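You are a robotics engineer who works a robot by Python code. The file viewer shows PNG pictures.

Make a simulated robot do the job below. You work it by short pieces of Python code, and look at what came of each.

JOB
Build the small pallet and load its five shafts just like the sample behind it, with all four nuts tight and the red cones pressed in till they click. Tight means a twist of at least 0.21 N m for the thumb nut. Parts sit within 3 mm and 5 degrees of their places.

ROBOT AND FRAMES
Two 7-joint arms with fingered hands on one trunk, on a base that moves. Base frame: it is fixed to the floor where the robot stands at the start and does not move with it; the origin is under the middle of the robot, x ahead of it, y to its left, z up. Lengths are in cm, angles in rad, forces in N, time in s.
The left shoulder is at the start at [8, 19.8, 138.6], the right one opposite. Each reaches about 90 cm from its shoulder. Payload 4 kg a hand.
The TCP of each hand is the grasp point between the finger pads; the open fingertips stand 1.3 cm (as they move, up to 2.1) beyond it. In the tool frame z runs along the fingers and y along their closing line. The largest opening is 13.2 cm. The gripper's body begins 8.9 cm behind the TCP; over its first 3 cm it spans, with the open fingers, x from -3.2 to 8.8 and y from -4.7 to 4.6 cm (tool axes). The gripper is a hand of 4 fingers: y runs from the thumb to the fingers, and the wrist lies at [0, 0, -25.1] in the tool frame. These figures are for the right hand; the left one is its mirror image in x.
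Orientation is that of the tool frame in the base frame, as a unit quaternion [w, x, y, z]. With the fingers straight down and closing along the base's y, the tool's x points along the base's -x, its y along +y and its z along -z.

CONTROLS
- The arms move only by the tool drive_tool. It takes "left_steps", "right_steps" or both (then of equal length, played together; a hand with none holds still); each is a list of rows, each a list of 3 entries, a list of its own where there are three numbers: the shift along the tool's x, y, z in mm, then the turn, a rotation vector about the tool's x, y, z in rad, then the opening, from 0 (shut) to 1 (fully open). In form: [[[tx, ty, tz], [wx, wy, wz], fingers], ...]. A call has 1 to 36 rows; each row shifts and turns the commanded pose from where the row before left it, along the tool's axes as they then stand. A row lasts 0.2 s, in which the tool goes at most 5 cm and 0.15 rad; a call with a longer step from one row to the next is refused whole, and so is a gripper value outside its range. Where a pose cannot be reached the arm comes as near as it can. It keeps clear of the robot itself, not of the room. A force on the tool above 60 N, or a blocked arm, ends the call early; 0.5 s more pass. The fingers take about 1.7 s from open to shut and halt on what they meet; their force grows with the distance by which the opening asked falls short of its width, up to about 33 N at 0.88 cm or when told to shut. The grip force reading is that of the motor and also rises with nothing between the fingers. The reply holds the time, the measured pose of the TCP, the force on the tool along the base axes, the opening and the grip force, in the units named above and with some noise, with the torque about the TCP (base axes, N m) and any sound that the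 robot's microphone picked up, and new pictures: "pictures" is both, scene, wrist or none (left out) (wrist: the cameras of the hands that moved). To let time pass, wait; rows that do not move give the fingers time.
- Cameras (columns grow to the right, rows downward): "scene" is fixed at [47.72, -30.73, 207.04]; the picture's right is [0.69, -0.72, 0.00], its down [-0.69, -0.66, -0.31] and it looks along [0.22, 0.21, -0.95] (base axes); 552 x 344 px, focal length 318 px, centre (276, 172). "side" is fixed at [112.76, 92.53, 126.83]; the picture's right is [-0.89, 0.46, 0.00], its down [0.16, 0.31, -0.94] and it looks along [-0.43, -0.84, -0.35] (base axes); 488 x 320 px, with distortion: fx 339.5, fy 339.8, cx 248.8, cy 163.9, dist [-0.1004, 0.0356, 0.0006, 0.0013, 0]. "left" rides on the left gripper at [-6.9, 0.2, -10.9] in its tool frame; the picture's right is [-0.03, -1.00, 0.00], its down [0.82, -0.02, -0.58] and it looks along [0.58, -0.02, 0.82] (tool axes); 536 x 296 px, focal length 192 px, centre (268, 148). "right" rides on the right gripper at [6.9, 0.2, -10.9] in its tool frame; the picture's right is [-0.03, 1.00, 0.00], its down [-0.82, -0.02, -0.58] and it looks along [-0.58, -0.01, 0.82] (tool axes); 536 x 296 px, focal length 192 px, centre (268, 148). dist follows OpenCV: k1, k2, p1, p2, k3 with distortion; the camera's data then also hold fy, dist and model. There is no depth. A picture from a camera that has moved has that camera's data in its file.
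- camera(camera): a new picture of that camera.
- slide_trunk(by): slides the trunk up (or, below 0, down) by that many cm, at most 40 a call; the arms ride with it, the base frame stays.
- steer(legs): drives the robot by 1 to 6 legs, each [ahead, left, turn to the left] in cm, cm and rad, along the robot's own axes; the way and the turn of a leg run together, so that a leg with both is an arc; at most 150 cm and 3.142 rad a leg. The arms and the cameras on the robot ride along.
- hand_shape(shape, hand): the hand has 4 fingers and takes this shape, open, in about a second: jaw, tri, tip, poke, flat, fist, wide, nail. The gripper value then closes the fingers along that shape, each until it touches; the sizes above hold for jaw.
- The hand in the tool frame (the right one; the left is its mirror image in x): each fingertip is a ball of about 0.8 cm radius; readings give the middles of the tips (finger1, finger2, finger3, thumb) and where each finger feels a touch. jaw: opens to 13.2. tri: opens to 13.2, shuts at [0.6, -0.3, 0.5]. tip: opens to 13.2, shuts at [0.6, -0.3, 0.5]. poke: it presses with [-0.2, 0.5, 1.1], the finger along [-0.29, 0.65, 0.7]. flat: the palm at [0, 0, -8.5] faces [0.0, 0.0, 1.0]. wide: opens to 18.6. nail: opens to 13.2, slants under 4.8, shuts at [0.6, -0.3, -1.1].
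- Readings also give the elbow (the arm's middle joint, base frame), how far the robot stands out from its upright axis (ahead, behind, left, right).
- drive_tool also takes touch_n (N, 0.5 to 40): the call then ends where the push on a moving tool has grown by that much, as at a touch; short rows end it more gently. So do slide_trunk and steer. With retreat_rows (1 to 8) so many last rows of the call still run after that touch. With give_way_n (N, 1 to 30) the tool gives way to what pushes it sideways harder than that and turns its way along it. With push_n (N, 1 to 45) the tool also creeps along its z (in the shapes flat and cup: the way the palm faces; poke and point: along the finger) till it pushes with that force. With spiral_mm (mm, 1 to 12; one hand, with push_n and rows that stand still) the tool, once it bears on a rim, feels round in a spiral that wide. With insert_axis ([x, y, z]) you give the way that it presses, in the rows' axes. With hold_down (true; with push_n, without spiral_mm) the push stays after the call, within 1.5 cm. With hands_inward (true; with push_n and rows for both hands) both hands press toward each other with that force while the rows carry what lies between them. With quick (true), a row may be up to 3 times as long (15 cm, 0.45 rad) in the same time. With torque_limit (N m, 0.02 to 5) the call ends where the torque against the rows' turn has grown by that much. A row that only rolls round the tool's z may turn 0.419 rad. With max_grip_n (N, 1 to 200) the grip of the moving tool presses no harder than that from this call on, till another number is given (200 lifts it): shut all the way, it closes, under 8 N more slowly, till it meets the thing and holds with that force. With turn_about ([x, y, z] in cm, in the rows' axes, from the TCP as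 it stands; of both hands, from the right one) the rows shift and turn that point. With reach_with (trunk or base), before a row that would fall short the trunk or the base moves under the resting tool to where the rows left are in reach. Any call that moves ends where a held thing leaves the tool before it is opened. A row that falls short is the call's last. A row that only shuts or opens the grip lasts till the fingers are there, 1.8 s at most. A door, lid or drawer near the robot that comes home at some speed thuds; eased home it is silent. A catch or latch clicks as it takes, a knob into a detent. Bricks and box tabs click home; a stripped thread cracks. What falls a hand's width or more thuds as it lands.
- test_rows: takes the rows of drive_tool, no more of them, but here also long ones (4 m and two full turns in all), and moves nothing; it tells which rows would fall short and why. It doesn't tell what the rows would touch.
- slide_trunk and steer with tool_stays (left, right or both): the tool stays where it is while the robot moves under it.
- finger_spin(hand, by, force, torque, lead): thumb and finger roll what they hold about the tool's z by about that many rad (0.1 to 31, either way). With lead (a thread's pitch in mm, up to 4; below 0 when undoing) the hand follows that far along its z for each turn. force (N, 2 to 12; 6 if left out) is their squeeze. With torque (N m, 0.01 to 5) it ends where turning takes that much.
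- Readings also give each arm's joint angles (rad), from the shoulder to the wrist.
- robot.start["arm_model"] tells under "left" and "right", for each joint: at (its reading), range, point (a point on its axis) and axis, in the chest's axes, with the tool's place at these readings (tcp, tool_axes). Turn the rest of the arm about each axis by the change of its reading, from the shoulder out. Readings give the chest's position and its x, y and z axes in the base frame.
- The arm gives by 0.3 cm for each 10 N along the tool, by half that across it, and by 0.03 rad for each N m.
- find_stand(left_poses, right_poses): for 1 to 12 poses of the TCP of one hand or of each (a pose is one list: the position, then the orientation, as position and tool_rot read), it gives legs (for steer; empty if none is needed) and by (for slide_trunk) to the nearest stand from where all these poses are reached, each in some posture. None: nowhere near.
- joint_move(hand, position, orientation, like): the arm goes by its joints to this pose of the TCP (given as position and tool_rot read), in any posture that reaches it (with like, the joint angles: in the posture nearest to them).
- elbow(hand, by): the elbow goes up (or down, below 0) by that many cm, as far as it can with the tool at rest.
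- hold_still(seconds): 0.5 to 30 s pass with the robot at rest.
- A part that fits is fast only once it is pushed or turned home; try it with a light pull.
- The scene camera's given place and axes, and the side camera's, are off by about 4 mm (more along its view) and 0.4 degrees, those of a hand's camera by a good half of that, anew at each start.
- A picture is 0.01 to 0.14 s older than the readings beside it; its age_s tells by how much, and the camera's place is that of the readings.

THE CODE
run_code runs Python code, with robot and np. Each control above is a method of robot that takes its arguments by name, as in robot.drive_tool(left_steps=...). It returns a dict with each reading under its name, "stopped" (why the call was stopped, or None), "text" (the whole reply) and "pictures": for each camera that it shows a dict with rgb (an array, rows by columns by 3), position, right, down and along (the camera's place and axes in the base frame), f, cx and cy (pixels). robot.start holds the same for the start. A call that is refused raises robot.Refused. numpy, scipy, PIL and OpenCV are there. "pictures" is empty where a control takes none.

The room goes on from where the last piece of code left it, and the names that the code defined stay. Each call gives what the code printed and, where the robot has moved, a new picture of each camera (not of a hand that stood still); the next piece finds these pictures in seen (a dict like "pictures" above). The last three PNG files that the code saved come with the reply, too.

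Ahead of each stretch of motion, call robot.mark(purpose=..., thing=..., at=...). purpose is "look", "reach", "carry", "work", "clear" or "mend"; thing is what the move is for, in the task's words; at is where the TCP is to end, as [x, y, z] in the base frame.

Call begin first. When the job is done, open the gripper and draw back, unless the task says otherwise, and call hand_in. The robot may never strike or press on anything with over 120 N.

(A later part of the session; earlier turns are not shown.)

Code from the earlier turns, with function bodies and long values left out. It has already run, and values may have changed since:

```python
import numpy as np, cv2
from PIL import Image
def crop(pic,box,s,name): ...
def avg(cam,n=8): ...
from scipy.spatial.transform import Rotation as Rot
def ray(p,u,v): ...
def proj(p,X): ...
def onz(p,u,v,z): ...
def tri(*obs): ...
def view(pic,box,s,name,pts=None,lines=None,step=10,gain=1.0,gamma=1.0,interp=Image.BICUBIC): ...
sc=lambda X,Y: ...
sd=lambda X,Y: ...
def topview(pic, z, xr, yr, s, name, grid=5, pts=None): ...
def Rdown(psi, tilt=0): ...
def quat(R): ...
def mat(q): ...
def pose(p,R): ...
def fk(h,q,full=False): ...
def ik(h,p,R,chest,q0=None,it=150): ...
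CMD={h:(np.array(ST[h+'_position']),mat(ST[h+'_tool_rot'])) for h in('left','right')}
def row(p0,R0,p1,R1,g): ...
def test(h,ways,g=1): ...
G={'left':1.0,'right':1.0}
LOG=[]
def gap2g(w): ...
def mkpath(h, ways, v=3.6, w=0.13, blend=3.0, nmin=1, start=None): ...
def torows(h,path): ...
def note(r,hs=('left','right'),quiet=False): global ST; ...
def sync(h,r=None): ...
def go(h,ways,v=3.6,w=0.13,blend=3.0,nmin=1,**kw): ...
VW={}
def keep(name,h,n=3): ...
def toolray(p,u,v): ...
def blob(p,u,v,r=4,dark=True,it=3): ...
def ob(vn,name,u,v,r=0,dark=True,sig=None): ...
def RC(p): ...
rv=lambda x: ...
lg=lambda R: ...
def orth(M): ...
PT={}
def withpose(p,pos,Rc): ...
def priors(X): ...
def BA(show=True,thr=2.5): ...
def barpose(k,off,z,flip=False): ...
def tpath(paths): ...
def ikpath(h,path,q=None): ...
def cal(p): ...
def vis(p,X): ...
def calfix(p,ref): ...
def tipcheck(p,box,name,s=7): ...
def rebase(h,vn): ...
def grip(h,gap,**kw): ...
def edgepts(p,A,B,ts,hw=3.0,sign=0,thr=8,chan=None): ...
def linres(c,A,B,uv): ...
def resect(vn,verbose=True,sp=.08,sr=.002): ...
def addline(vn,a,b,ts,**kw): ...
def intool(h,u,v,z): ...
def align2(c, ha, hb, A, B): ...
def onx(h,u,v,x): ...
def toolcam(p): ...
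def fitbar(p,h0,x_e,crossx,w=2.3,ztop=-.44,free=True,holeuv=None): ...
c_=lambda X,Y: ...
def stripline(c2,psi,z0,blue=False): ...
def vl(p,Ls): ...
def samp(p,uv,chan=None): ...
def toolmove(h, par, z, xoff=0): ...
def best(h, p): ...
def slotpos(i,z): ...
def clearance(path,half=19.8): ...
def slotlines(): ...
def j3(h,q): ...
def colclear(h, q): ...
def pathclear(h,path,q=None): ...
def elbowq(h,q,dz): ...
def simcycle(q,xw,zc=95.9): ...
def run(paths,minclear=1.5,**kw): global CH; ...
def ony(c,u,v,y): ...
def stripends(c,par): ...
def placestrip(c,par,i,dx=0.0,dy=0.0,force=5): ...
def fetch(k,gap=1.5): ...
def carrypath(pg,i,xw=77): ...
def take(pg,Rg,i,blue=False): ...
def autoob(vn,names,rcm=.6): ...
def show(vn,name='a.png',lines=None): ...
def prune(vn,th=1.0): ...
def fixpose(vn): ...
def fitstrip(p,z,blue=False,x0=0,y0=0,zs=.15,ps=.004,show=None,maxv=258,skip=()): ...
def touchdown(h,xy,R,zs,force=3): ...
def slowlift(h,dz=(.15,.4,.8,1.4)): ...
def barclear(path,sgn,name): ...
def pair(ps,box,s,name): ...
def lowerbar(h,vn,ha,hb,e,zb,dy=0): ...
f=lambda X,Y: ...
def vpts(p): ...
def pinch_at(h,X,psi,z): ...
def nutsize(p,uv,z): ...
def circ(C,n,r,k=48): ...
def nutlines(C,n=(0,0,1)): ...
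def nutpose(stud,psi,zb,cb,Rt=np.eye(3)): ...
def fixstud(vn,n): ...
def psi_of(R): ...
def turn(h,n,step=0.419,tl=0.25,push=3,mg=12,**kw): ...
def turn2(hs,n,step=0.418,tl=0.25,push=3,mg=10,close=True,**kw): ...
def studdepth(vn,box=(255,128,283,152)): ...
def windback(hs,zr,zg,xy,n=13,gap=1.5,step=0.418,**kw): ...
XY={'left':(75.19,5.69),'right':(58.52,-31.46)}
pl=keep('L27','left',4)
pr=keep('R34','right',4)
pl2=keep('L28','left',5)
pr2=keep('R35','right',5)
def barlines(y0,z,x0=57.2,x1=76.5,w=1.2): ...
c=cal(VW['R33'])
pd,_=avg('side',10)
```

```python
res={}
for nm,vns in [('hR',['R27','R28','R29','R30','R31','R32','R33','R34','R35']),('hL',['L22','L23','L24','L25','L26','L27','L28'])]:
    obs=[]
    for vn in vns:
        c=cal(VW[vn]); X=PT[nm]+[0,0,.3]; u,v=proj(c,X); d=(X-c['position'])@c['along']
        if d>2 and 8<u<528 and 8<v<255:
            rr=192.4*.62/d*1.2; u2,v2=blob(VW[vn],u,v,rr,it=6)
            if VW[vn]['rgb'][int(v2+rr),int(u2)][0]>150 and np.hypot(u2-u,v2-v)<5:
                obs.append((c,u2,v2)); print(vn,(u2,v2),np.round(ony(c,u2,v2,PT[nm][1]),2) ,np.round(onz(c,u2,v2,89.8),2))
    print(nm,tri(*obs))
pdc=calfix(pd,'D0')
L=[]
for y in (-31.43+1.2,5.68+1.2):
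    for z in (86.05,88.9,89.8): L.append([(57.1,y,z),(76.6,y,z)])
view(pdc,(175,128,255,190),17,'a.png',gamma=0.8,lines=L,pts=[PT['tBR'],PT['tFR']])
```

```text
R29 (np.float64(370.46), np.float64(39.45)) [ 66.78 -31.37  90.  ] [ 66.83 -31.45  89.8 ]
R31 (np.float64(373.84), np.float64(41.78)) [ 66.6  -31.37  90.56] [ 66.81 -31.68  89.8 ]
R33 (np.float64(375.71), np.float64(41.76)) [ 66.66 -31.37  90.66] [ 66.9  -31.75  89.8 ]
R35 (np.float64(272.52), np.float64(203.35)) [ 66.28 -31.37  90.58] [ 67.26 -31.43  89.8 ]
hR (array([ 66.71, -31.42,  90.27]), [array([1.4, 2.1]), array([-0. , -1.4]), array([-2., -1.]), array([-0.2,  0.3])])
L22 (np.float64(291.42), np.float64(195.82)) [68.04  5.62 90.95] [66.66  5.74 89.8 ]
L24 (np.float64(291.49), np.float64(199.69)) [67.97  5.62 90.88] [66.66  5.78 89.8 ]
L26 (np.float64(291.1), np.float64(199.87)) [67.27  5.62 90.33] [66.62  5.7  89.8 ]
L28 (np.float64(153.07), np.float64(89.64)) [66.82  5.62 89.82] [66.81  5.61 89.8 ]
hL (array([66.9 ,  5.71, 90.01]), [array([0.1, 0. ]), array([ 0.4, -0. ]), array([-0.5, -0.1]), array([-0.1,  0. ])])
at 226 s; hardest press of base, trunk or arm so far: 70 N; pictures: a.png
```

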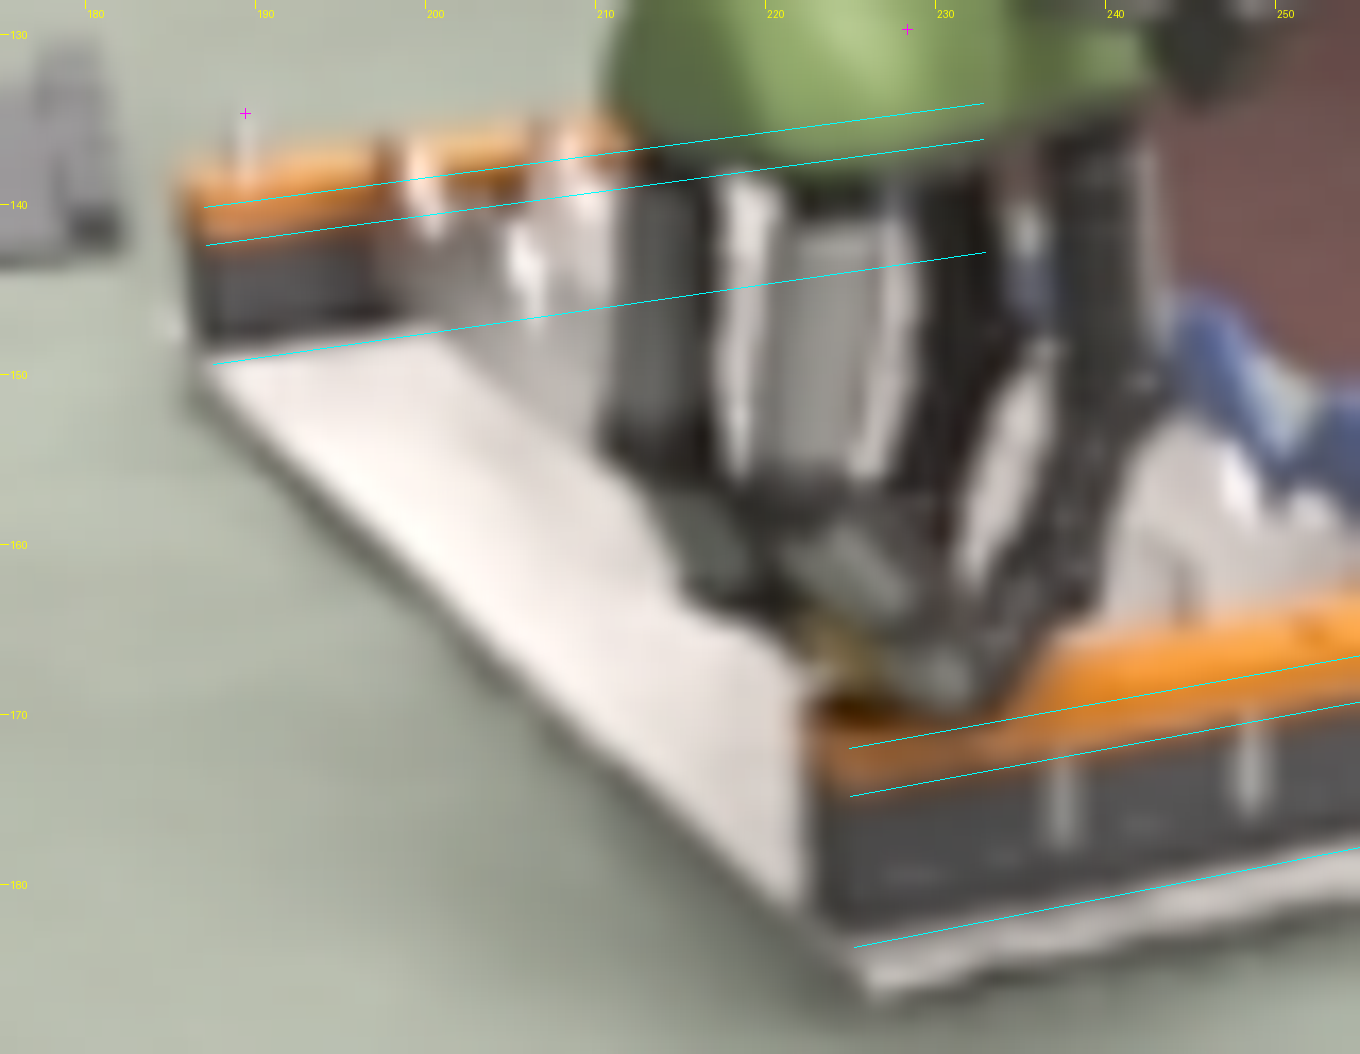

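```python
def studlines(n,zs=(89.8,90.0,90.3)):
    return [circ(np.r_[PT[n][:2],z],(0,0,1),.3) for z in zs]+[circ(PT[n],(0,0,1),.3)]
ims=[]
for vn,n in [('R35','tBR'),('L26','tFL'),('L24','tFL')]:
    c=cal(VW[vn]); u,v=proj(c,PT[n]); box=(int(u)-16,int(v)-26,int(u)+16,int(v)+8)
    view(c,box,15,'t.png',step=5); a=np.array(Image.open('t.png'))
    view(c,box,15,'t.png',step=5,lines=studlines(n,(90.0,))); ims.append(np.vstack([a,np.array(Image.open('t.png'))]))
Image.fromarray(np.hstack(ims)).save('a.png')
c=cal(VW['R18']); view(c,(0,0,536,296),2.7,'b.png',step=20,gamma=0.8,lines=barlines(-31.43,90.0,56.9,76.8))
c=cal(VW['R34']); view(c,(150,0,350,130),7,'c.png',step=20,gamma=0.8,lines=barlines(-31.43,90.0,56.9,76.8))
```

```text
at 226 s; hardest press of base, trunk or arm so far: 70 N; pictures: a.png, b.png, c.png
```

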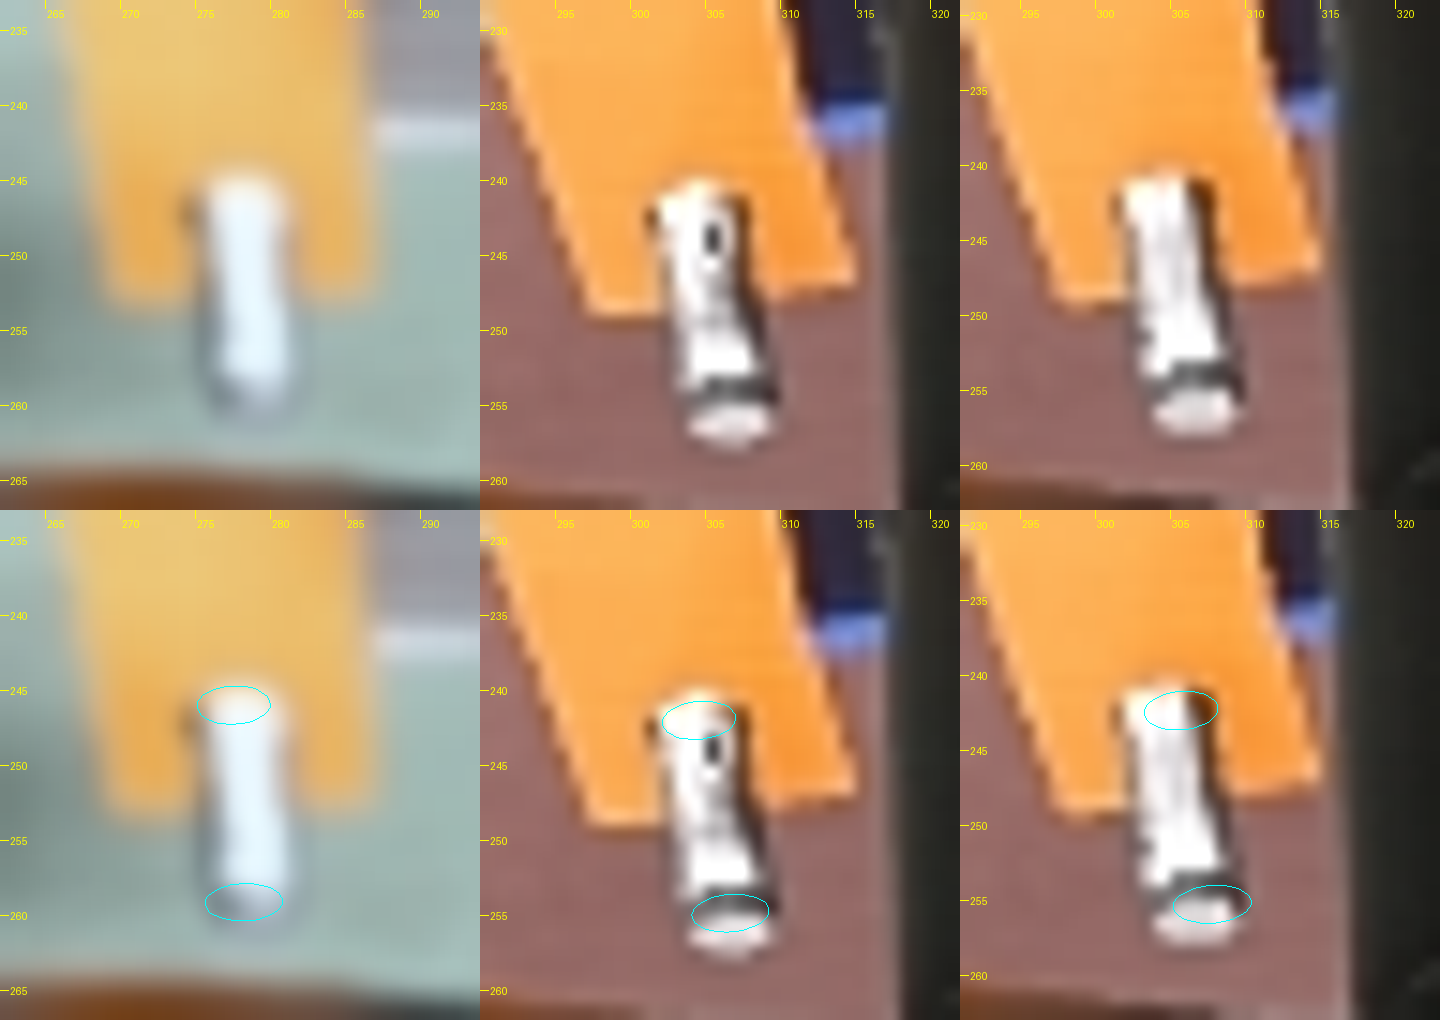

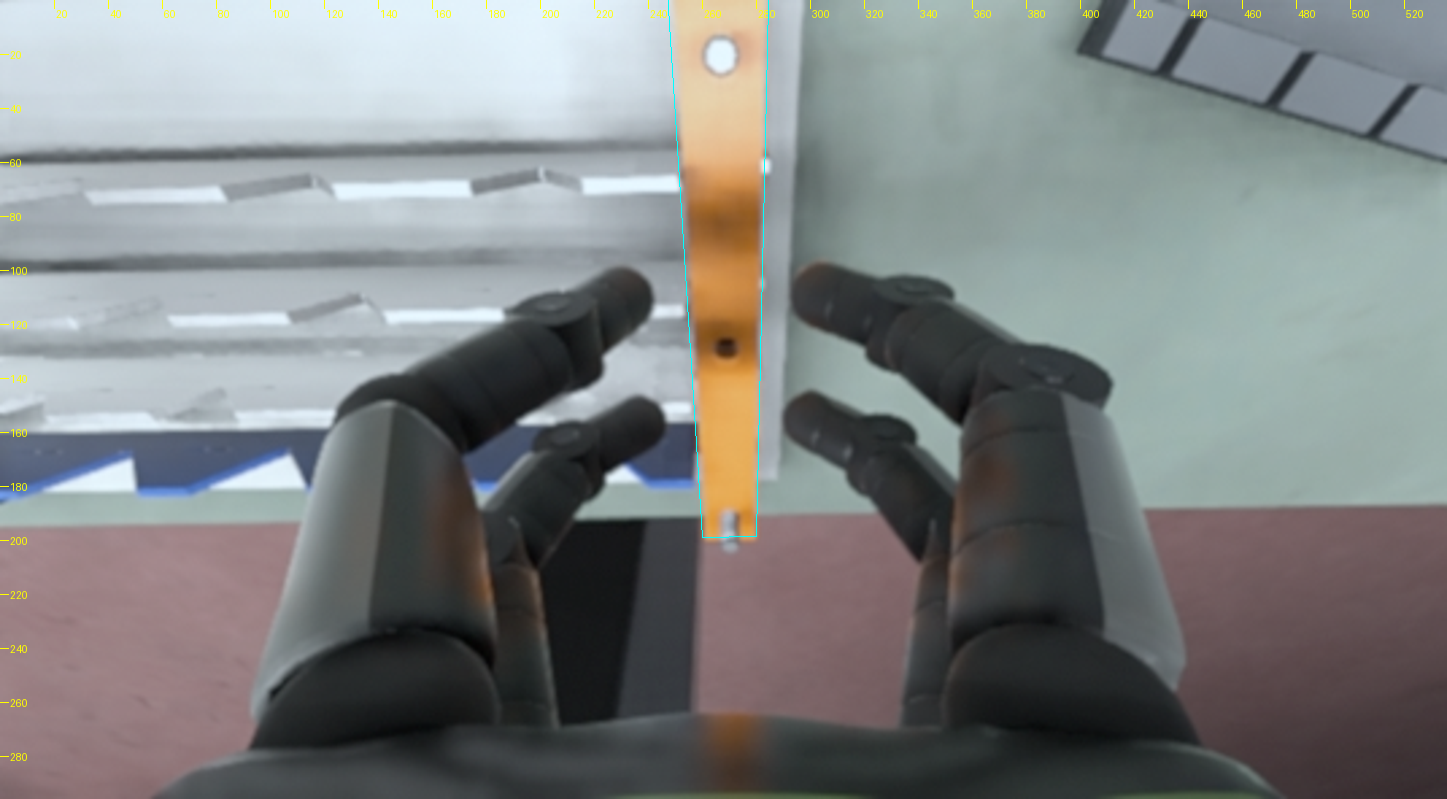

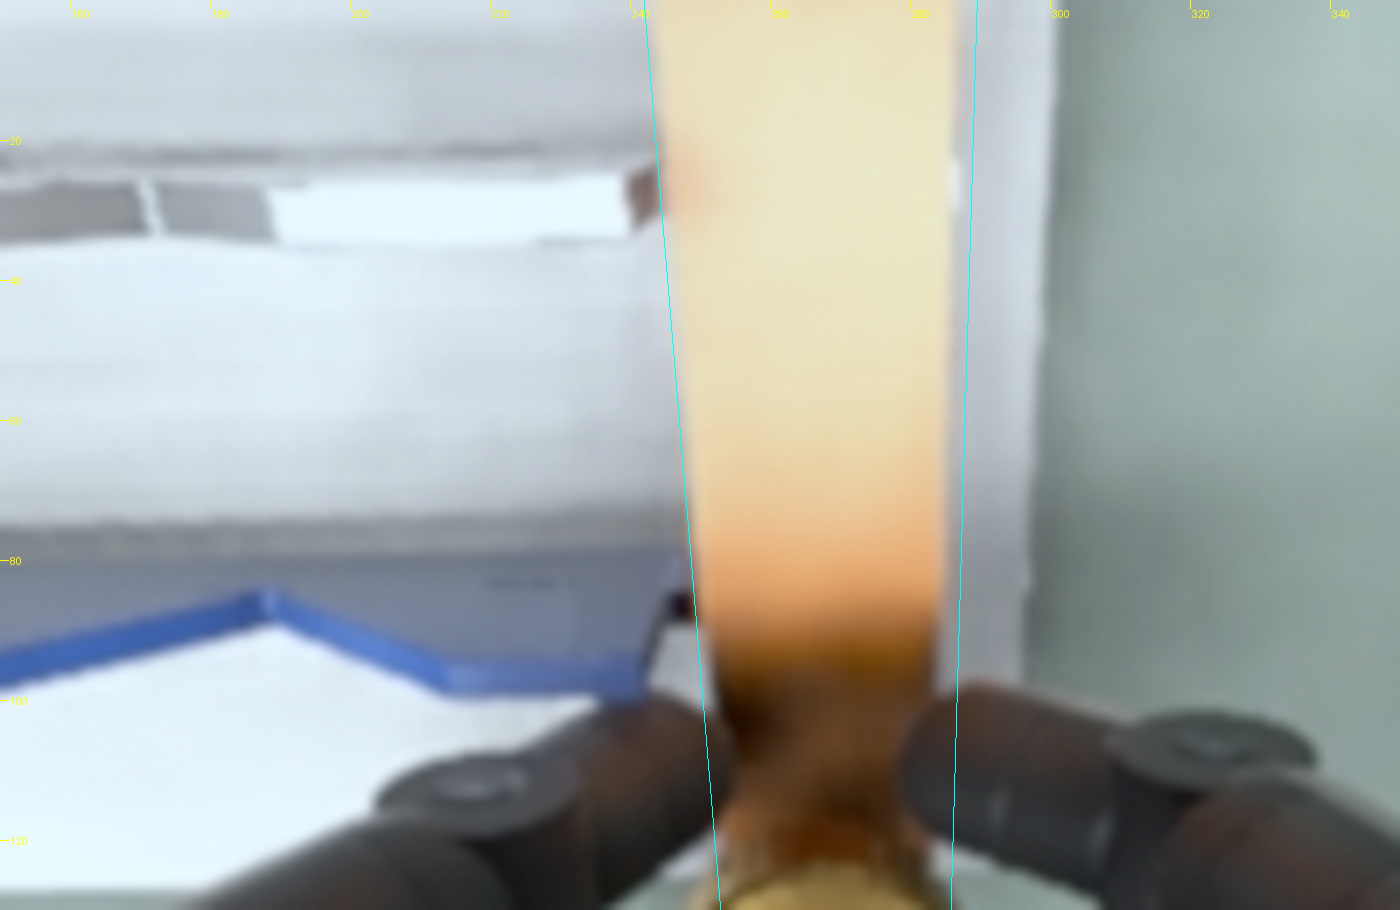

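```python
PT['hL']=np.array([66.9,5.69,90.0]); PT['hR']=np.array([66.82,-31.43,90.0])
XY={'left':(75.19,5.67),'right':(58.52,-31.44)}
r=windback(['left','right'],92.1,{'left':91.92,'right':91.92},XY,n=8,step=0.41)
pl=keep('L29','left',4); pr=keep('R36','right',4)
c,s=fixstud('R36','tFR')
pair([pl,pr],(213,90,323,180),6.5,'a.png')
print(intool('left',268,142,0.3))
```

```text
left t 230.1 p [75.33  5.66 92.08] dcmd [ 0.14 -0.01  0.16] drot(mrad) [ 5.  4. -2.] F [0.2, -1.6, -0.7] T [0.0, -0.02, 0.01] gap 1.51 grip 0.0
right t 230.1 p [ 58.6  -31.71  91.78] dcmd [ 0.08 -0.27 -0.14] drot(mrad) [-8.  2.  6.] F [0.0, 0.1, -0.5] T [0.0, 0.01, 0.0] gap 1.5 grip 0.1
{"left joints allow a turn about the tool's z of": [5.934, -0.524], "right joints allow a turn about the tool's z of": [5.76, -0.698], 'hardest press of base, trunk or arm so far': '70 N', 'stops so far': 1}
[[-1.78, 1.53, 0.44], [1.84, 1.64, 0.42], [1.87, -1.46, 0.53], [-1.76, -1.57, 0.41]] None
[[1.83, 1.5, 0.6], [-1.74, 1.57, 0.53], [-1.8, -1.57, 0.64], [1.83, -1.58, 0.55]] None
L29 cam in tool [ -6.85   0.18 -10.73] [[-0.0257, -0.9996, -0.0014], [0.8156, -0.0201, -0.5783], [0.5781, -0.016, 0.8158]]
R36 cam in tool [  6.84   0.05 -10.83] [[-0.0287, 0.9996, 0.0021], [-0.8169, -0.0223, -0.5763], [-0.576, -0.0182, 0.8172]]
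R36 tcp [ 58.59 -31.63  91.74] fit-read [-0.01  0.08 -0.04] [ 0.8 -1.4 -2. ] fit-cmd [ 0.07 -0.19 -0.18] [-7.3  0.4  3.7]
  res [] [('pFRpBR', [0.2, -0.1, -0.1, 0.0, 0.0]), ('pFRpFL', [-0.0, 0.0, -0.1, -0.0, -0.1, -0.0, 0.0, 0.1])]
stud in tool [-0.03 -0.22  0.2 ]
[0.2  0.03 0.3 ]
at 230 s; hardest press of base, trunk or arm so far: 70 N; pictures: scene, right, left, side, a.png
```

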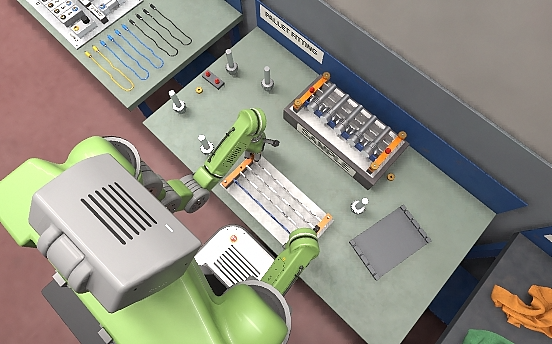

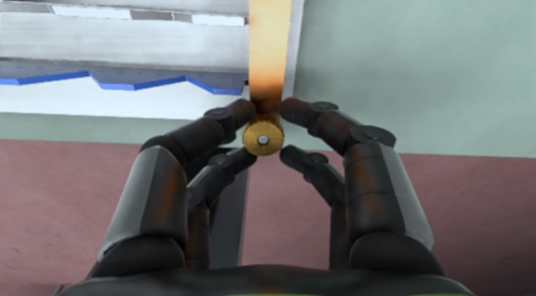

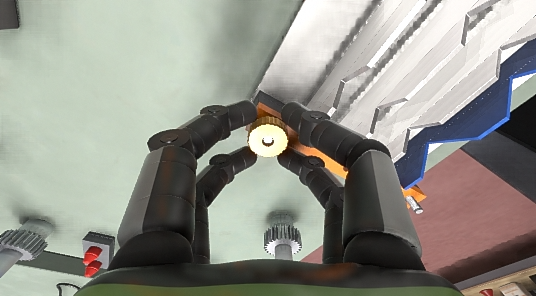

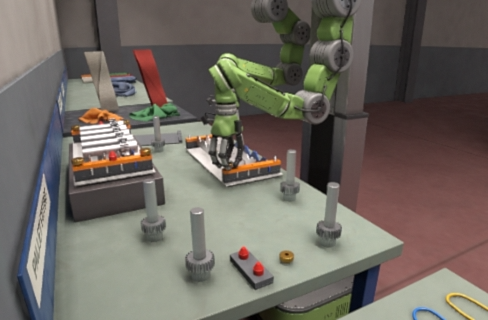

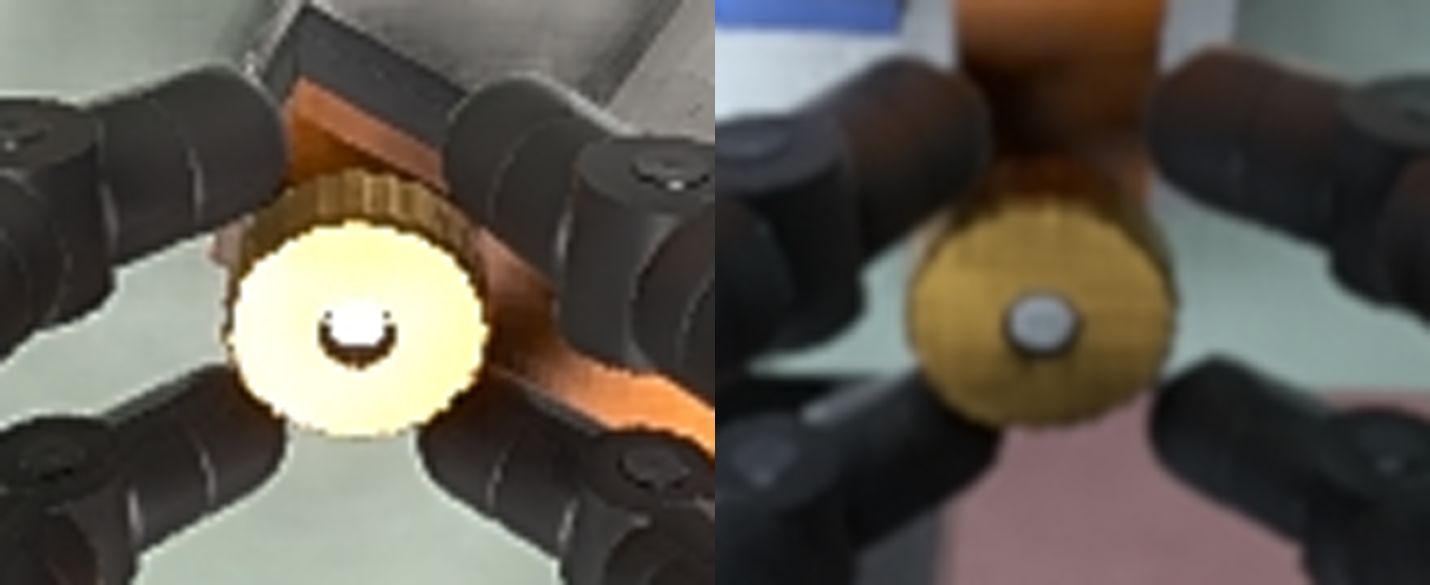

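```python
def nudge(d,g=None,**kw):
    return run({h:[(CMD[h][0]+np.array(v),CMD[h][1],G[h] if g is None else g)] for h,v in d.items()},check=False,pics=None,**kw)
nudge({'left':(-0.1,0,-0.15),'right':(-0.04,0.2,0.08)},g=gap2g(1.2),quiet=True)
r=turn2(['left','right'],13,push=0,tl=0.12)
pl2=keep('L30','left',5); pr2=keep('R37','right',5)
pair([pl2,pr2],(213,90,323,180),6.5,'b.png')
```

```text
left closed [75.24, 5.78, 91.73] [3.7, 1.1, 0.2] [[-1.82, 0.87, 0.34], [1.8, 0.5, 0.5], [1.78, -0.6, 0.39], [-1.87, -0.72, 0.32]] 9.5
right closed [58.56, -31.43, 91.82] [-3.0, 0.2, 0.0] [[1.86, 0.73, 0.36], [-1.81, 0.64, 0.32], [-1.79, -0.77, 0.4], [1.9, -0.62, 0.41]] 10.4
left t 235.3 p [75.17  5.72 91.7 ] dcmd [0. 0. 0.] drot(mrad) [0. 0. 0.] F [-0.1, 4.2, -0.3] T [0.0, -0.04, 0.02] gap 0.22 grip 10.2
right t 235.3 p [ 58.6  -31.42  91.76] dcmd [0. 0. 0.] drot(mrad) [0. 0. 0.] F [-1.6, -1.1, -0.3] T [0.03, -0.05, 0.0] gap 0.28 grip 7.1
{'left_touch': [[-1.41, 0.34, 0.32], [1.29, 0.06, 0.24], [1.36, -0.36, 0.27], [-1.45, -0.52, 0.15]], 'right_touch': [[1.48, 0.37, 0.35], [-1.32, 0.19, 0.33], [-1.37, -0.31, 0.36], [1.51, -0.28, 0.44]], "left joints allow a turn about the tool's z of": [0.524, -5.934], "right joints allow a turn about the tool's z of": [0.349, -6.109], 'hardest press of base, trunk or arm so far': '70 N', 'stops so far': 1}
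left dz -0.03 turned 5.43 psi -0.23 [[-1.82, 0.47, 0.47], [1.85, 0.1, 0.28], [1.76, -0.44, 0.33], [-2.01, -0.59, 0.31]] [-0.017, -0.469, 1.138, 1.138, 2.313, 2.274, -2.615]
right dz -0.06 turned 5.43 psi -2.22 [[1.82, 0.59, 0.4], [-1.74, 0.43, 0.26], [-1.78, -0.49, 0.23], [1.9, -0.62, 0.41]] [-0.103, -0.401, 0.017, 2.409, 1.957, 2.735, 2.717]
L30 cam in tool [ -6.96   0.35 -10.85] [[-0.0242, -0.9998, 0.0005], [0.816, -0.0201, -0.5777], [0.5775, -0.0136, 0.8163]]
R37 cam in tool [  6.79   0.12 -10.96] [[-0.025, 0.9997, 0.0003], [-0.8149, -0.0201, -0.5793], [-0.5791, -0.0148, 0.8152]]
at 235 s; hardest press of base, trunk or arm so far: 70 N; pictures: scene, right, left, side, b.png
```

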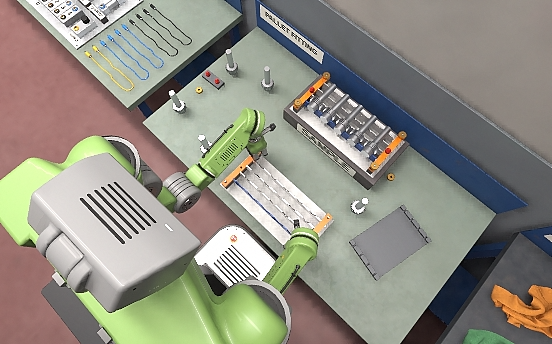

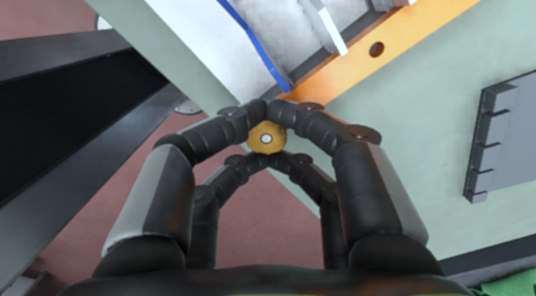

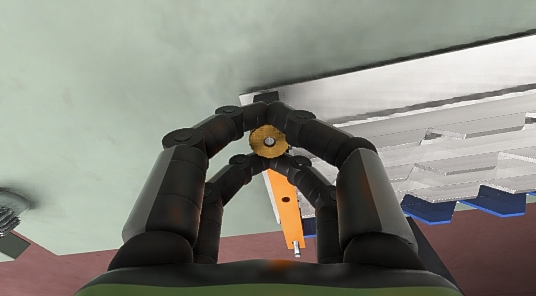

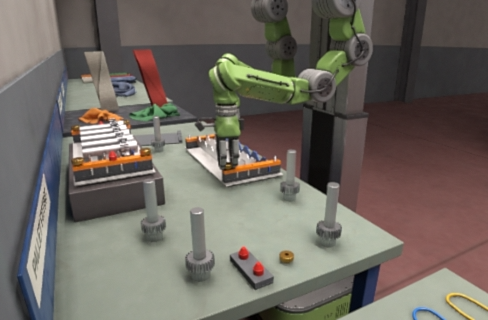

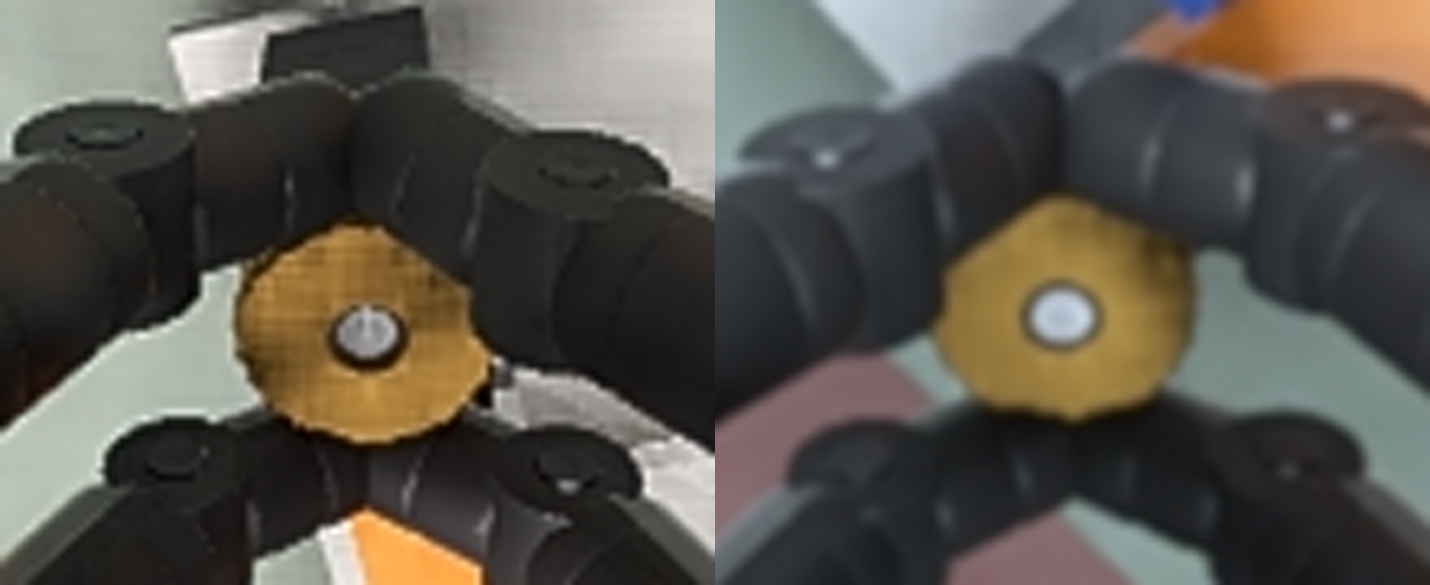

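```python
def stroke(hs,zg=91.82,n=13,tl=0.12,mg=10,nb=None):
    r=windback(hs,92.12,{h:zg for h in hs},XY,n=nb or n,quiet=True)
    for h in hs: print(h,'open',r[h+'_position'],r[h+'_finger_gap'])
    return turn2(hs,n,push=0,tl=tl,mg=mg)
r=stroke(['left','right'])
pl2=keep('L31','left',5); pr2=keep('R38','right',5)
pair([pl2,pr2],(213,90,323,180),6.5,'b.png')
```

```text
[[-1.79, 1.61, 0.48], [1.81, 1.65, 0.48], [1.73, -1.61, 0.46], [-1.8, -1.57, 0.53]] None
[[1.79, 1.55, 0.57], [-1.85, 1.66, 0.51], [-1.82, -1.59, 0.54], [1.8, -1.5, 0.53]] None
left open [75.23, 5.59, 91.92] 1.6
right open [58.38, -31.46, 91.92] 1.51
left closed [75.18, 5.54, 91.84] [-0.5, 1.3, 0.0] [[-1.82, 0.78, 0.5], [1.85, 0.72, 0.53], [1.77, -0.93, 0.51], [-1.88, -0.62, 0.4]] 8.4
right closed [58.4, -31.45, 91.94] [0.2, -0.7, 0.7] [[1.78, 0.85, 0.69], [-1.78, 0.95, 0.51], [-1.78, -0.98, 0.56], [1.76, -1.29, 0.46]] 9.0
left t 243.6 p [75.23  5.57 91.74] dcmd [0. 0. 0.] drot(mrad) [0. 0. 0.] F [-2.1, -0.5, -0.1] T [0.01, -0.03, -0.02] gap 0.02 grip 10.3
right t 243.6 p [ 58.36 -31.16  91.8 ] dcmd [0. 0. 0.] drot(mrad) [0. 0. 0.] F [2.4, 3.9, 0.7] T [0.03, -0.06, -0.01] gap 0.04 grip 9.6
STOPPED stopped in row 8 (right hand): the torque grew by the amount asked; the commanded pose is now the measured one
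{'left_touch': [[-1.5, 0.46, 0.48], [1.28, 0.1, 0.24], [1.33, -0.23, 0.22], [-1.63, -0.19, 0.41]], 'right_touch': [[1.36, 0.15, 0.4], [-1.41, -0.01, 0.29], [-1.43, -0.24, 0.38], [1.42, -0.25, 0.27]], "left joints allow a turn about the tool's z of": [3.142, -3.316], "right joints allow a turn about the tool's z of": [2.967, -3.491], 'hardest press of base, trunk or arm so far': '70 N', 'stops so far': 1, 'stopped in row 8 (right hand)': 'the torque grew by the amount asked; the commanded pose is now the measured one'}
left dz -0.1 turned 2.76 psi 2.45 [[-1.82, 0.66, 0.38], [1.74, 0.19, 0.25], [1.77, -0.36, 0.33], [-2.02, -0.57, 0.35]] [-0.017, -0.251, 0.714, 1.47, 2.149, 2.52, -0.103]
right dz -0.14 turned 2.74 psi 0.46 [[1.84, 0.16, 0.45], [-1.81, 0.04, 0.33], [-1.85, -0.3, 0.47], [2.0, -0.48, 0.32]] [-0.106, -0.661, 0.456, 2.161, 2.115, 2.555, 0.187]
L31 cam in tool [ -6.9    0.15 -10.81] [[-0.0258, -0.9997, 0.0008], [0.8167, -0.0217, -0.5766], [0.5764, -0.0142, 0.817]]
R38 cam in tool [  6.73   0.32 -10.9 ] [[-0.0255, 0.9997, 0.001], [-0.8157, -0.0202, -0.5782], [-0.578, -0.0154, 0.8159]]
at 244 s; hardest press of base, trunk or arm so far: 70 N; pictures: scene, right, left, side, b.png
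```

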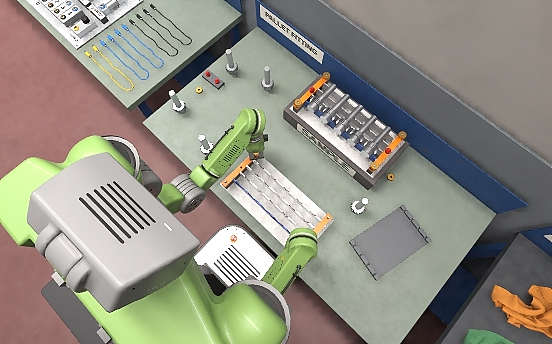

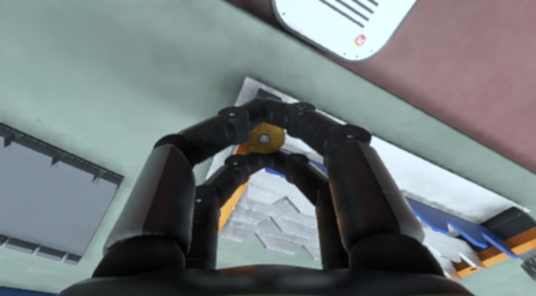

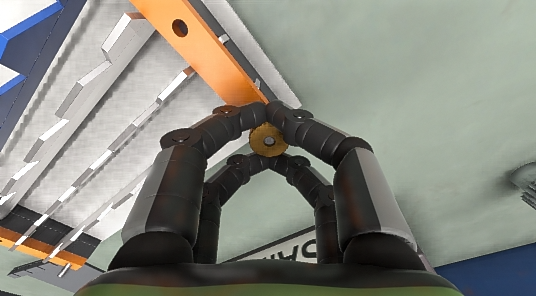

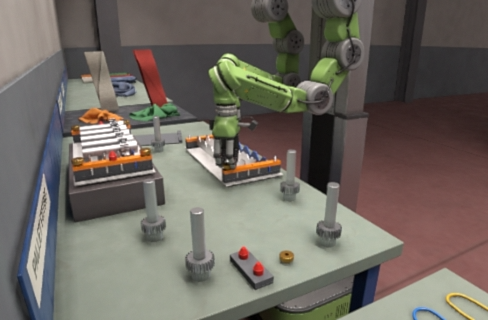

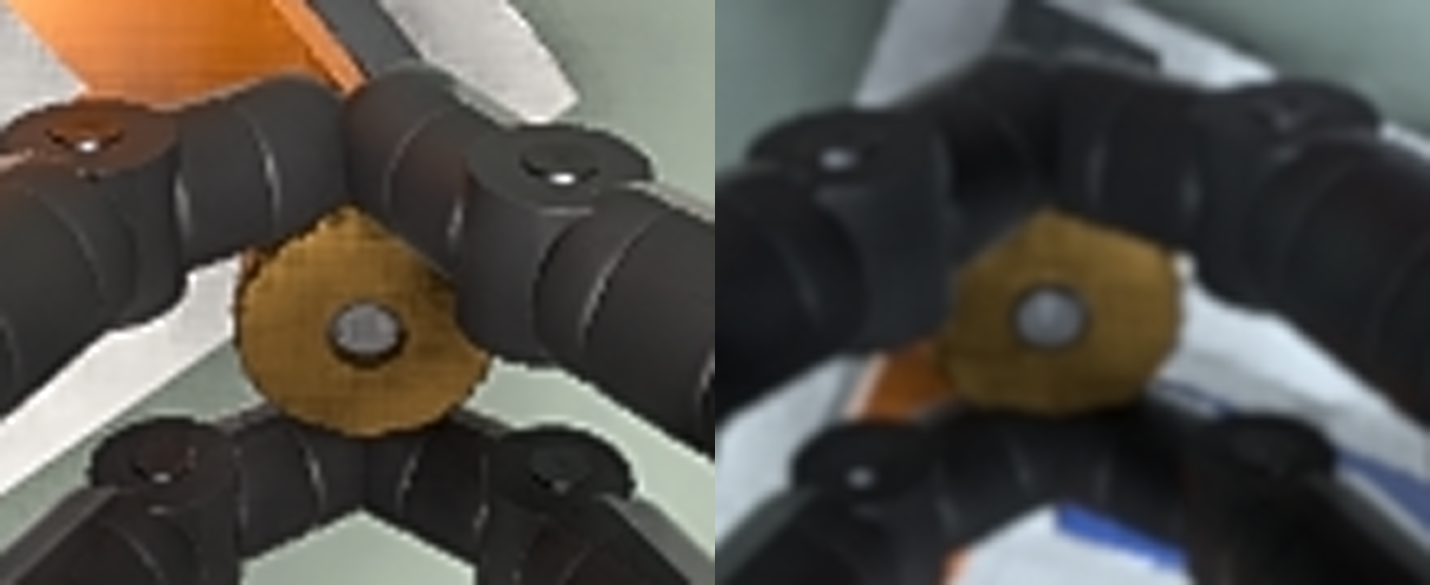

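```python
robot.mark(purpose='work',thing='front right thumb nut: tighten',at=[58.54,-31.42,91.8])
r=turn2(['right'],24,step=0.05,push=0,tl=0.28,mg=14,close=False)
pr2=keep('R39','right',5)
pair([VW['R38'],pr2],(213,90,323,180),6.5,'b.png')
```

```text
right t 245.4 p [ 58.47 -31.24  91.76] dcmd [0. 0. 0.] drot(mrad) [0. 0. 0.] F [0.0, 1.9, 2.8] T [-0.01, 0.07, 0.16] gap 0.0 grip 14.1
STOPPED stopped in row 5 (right hand): the torque grew by the amount asked; the commanded pose is now the measured one
{'left_touch': [[-1.49, 0.41, 0.32], None, None, [-1.63, -0.17, 0.36]], "right joints allow a turn about the tool's z of": [2.793, -3.665], 'hardest press of base, trunk or arm so far': '70 N', 'stops so far': 1, 'stopped in row 5 (right hand)': 'the torque grew by the amount asked; the commanded pose is now the measured one'}
right dz -0.04 turned 0.2 psi 0.26 [[1.79, 0.05, 0.41], [-1.84, 0.55, 0.54], [-1.77, -0.11, 0.28], [2.06, -0.69, 0.31]] [-0.105, -0.639, 0.426, 2.176, 2.098, 2.58, 0.368]
R39 cam in tool [  7.01   0.21 -10.98] [[-0.0237, 0.9997, 0.0012], [-0.8158, -0.0186, -0.5781], [-0.5779, -0.0146, 0.816]]
at 245 s; hardest press of base, trunk or arm so far: 70 N; pictures: scene, right, side, b.png
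```

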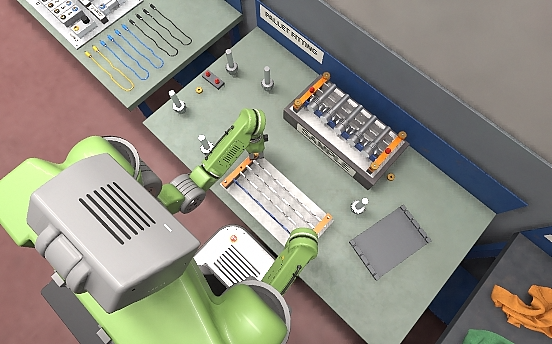

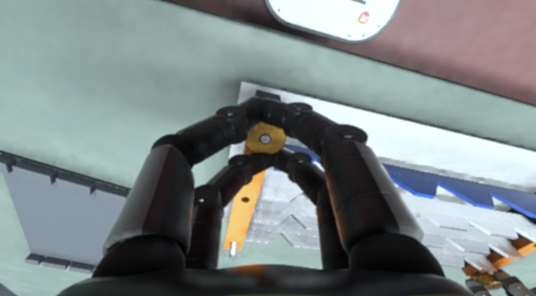

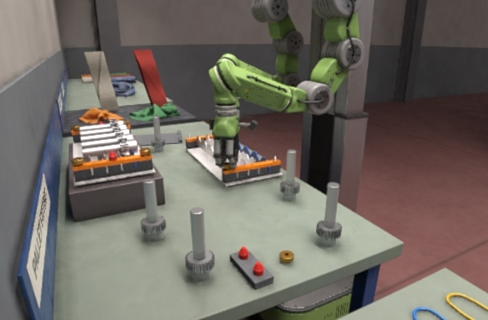

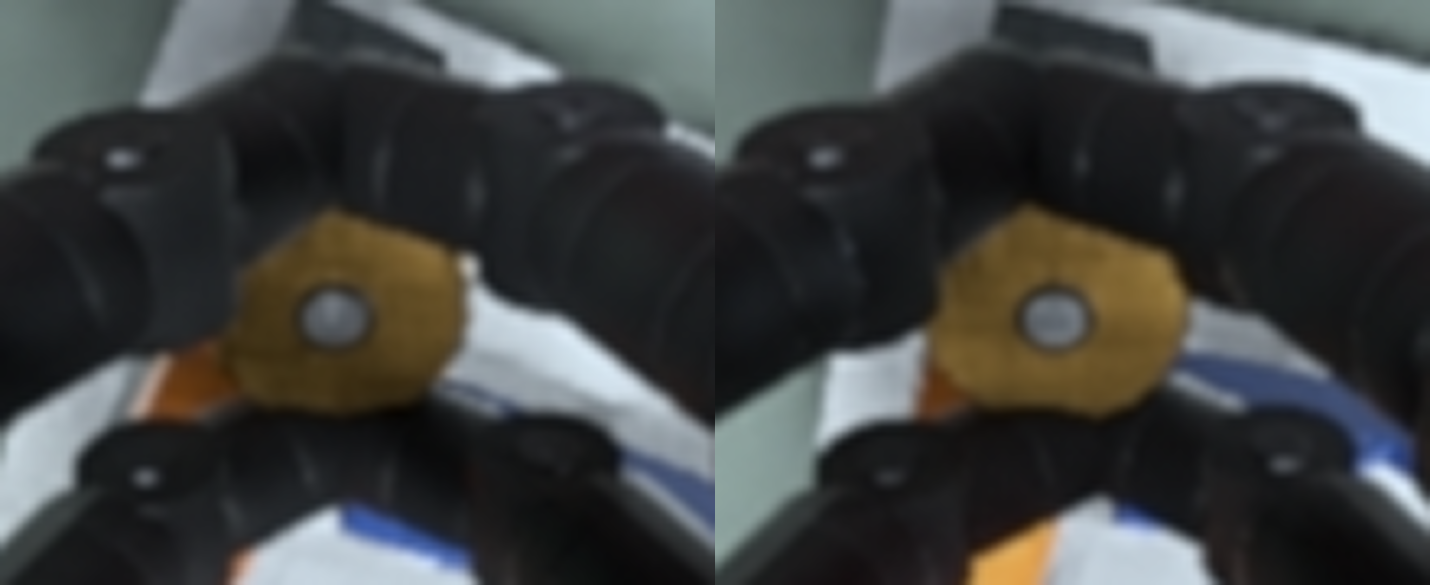

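```python
r=turn2(['right'],12,step=0.035,push=0,tl=0.19,mg=14,close=False)
robot.mark(purpose='work',thing='back left thumb nut: screw it down',at=[75.19,5.67,91.75])
r=turn2(['left'],7,step=0.40,push=0,tl=0.12,mg=10,close=False)
print(r['right_torque'],r['right_ft_force'])
pl2=keep('L32','left',5); pr2=keep('R40','right',5)
pair([pl2,pr2],(213,90,323,180),6.5,'b.png')
```

```text
right t 246.4 p [ 58.48 -31.23  91.75] dcmd [0. 0. 0.] drot(mrad) [0. 0. 0.] F [1.2, 1.2, 1.4] T [-0.11, -0.01, 0.22] gap 0.0 grip 14.2
STOPPED stopped in row 3 (right hand): the torque grew by the amount asked; the commanded pose is now the measured one
{'left_touch': [[-1.44, 0.4, 0.43], [1.33, -0.04, 0.16], [1.32, -0.3, 0.35], [-1.64, -0.23, 0.39]], 'right_touch': [None, [-1.38, 0.15, 0.61], [-1.45, -0.36, 0.54], None], "right joints allow a turn about the tool's z of": [2.618, -3.665], 'hardest press of base, trunk or arm so far': '70 N', 'stops so far': 1, 'stopped in row 3 (right hand)': 'the torque grew by the amount asked; the commanded pose is now the measured one'}
right dz -0.01 turned 0.04 psi 0.22 [[1.79, 0.05, 0.41], [-1.84, 0.55, 0.54], [-1.77, -0.11, 0.28], [2.06, -0.69, 0.31]] [-0.105, -0.635, 0.428, 2.173, 2.087, 2.594, 0.393]
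left t 248.3 p [75.2   5.64 91.66] dcmd [0. 0. 0.] drot(mrad) [0. 0. 0.] F [-2.2, 4.8, 0.7] T [0.01, 0.02, 0.0] gap 0.02 grip 10.0
{'left_touch': [[-1.45, 0.54, 0.37], [1.37, 0.03, 0.19], [1.47, -0.3, 0.47], [-1.5, -0.25, 0.16]], 'right_touch': [None, [-1.43, 0.29, 0.56], [-1.45, -0.34, 0.63], None], "left joints allow a turn about the tool's z of": [0.349, -6.109], 'hardest press of base, trunk or arm so far': '70 N', 'stops so far': 1}
left dz -0.1 turned 2.81 psi -0.36 [[-1.82, 0.66, 0.38], [1.79, 0.02, 0.21], [1.8, -0.51, 0.32], [-2.06, -0.2, 0.41]] [-0.017, -0.471, 1.152, 1.117, 2.321, 2.267, -2.735]
[-0.08, 0.02, 0.25] [1.8, 0.5, 1.8]
L32 cam in tool [ -6.95   0.4  -10.88] [[-0.0252, -0.9997, -0.0023], [0.8146, -0.0192, -0.5797], [0.5794, -0.0164, 0.8149]]
R40 cam in tool [  6.98   0.25 -10.9 ] [[-0.0216, 0.9998, 0.001], [-0.8156, -0.0171, -0.5782], [-0.5782, -0.0134, 0.8159]]
at 248 s; hardest press of base, trunk or arm so far: 70 N; pictures: scene, left, side, b.png
```

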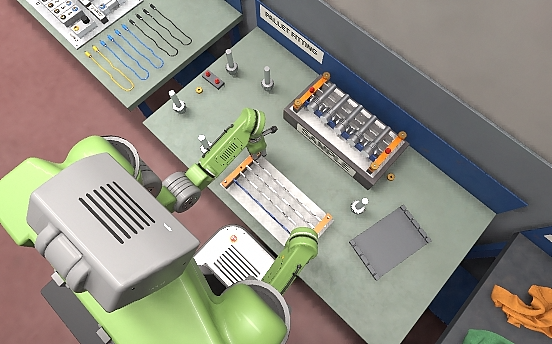

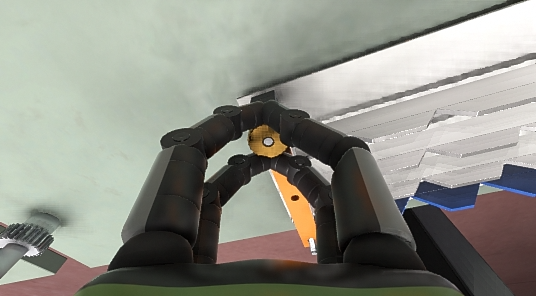

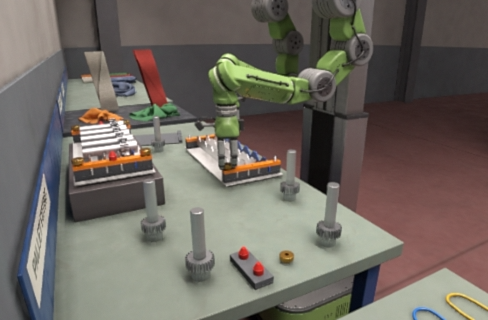

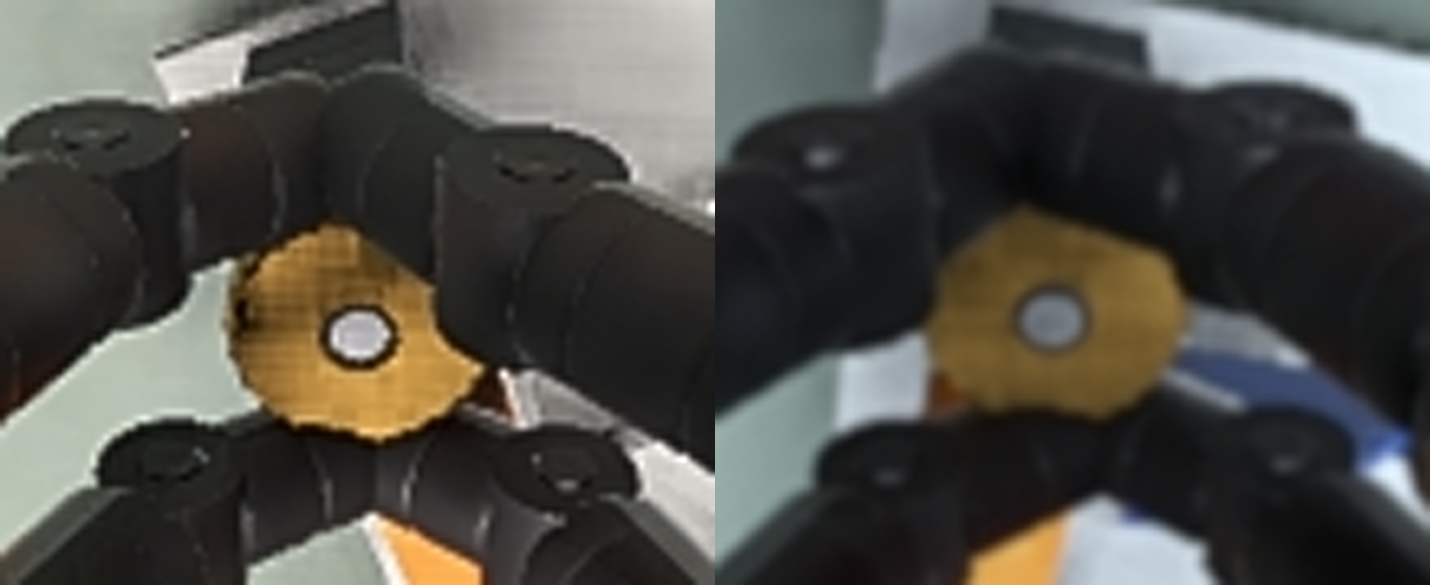

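```python
def tq(h,n=12):
    v=[]
    for i in range(n):
        r=robot.camera(camera=h); v.append(r[h+'_torque']+r[h+'_ft_force'])
    v=np.array(v); print(h,'clock',r['clock'],'T',v[:,:3].mean(0).round(3),'sd',v[:,:3].std(0).round(3),'F',v[:,3:].mean(0).round(1)); return v[:,2].mean()
tq('right'); tq('left')
print([ (r['clock'],r['right_torque'][2]) for r in LOG if r['right_finger_gap']>1.3][-12:])
```

```text
Traceback (most recent call last):
  File "code110", line 6, in <module>
    tq('right'); tq('left')
    ~~^^^^^^^^^
  File "code110", line 4, in tq
    r=robot.camera(camera=h); v.append(r[h+'_torque']+r[h+'_ft_force'])
                                       ~^^^^^^^^^^^^^
KeyError: 'right_torque'
at 248 s; hardest press of base, trunk or arm so far: 70 N; pictures: none, as the robot has not moved
```

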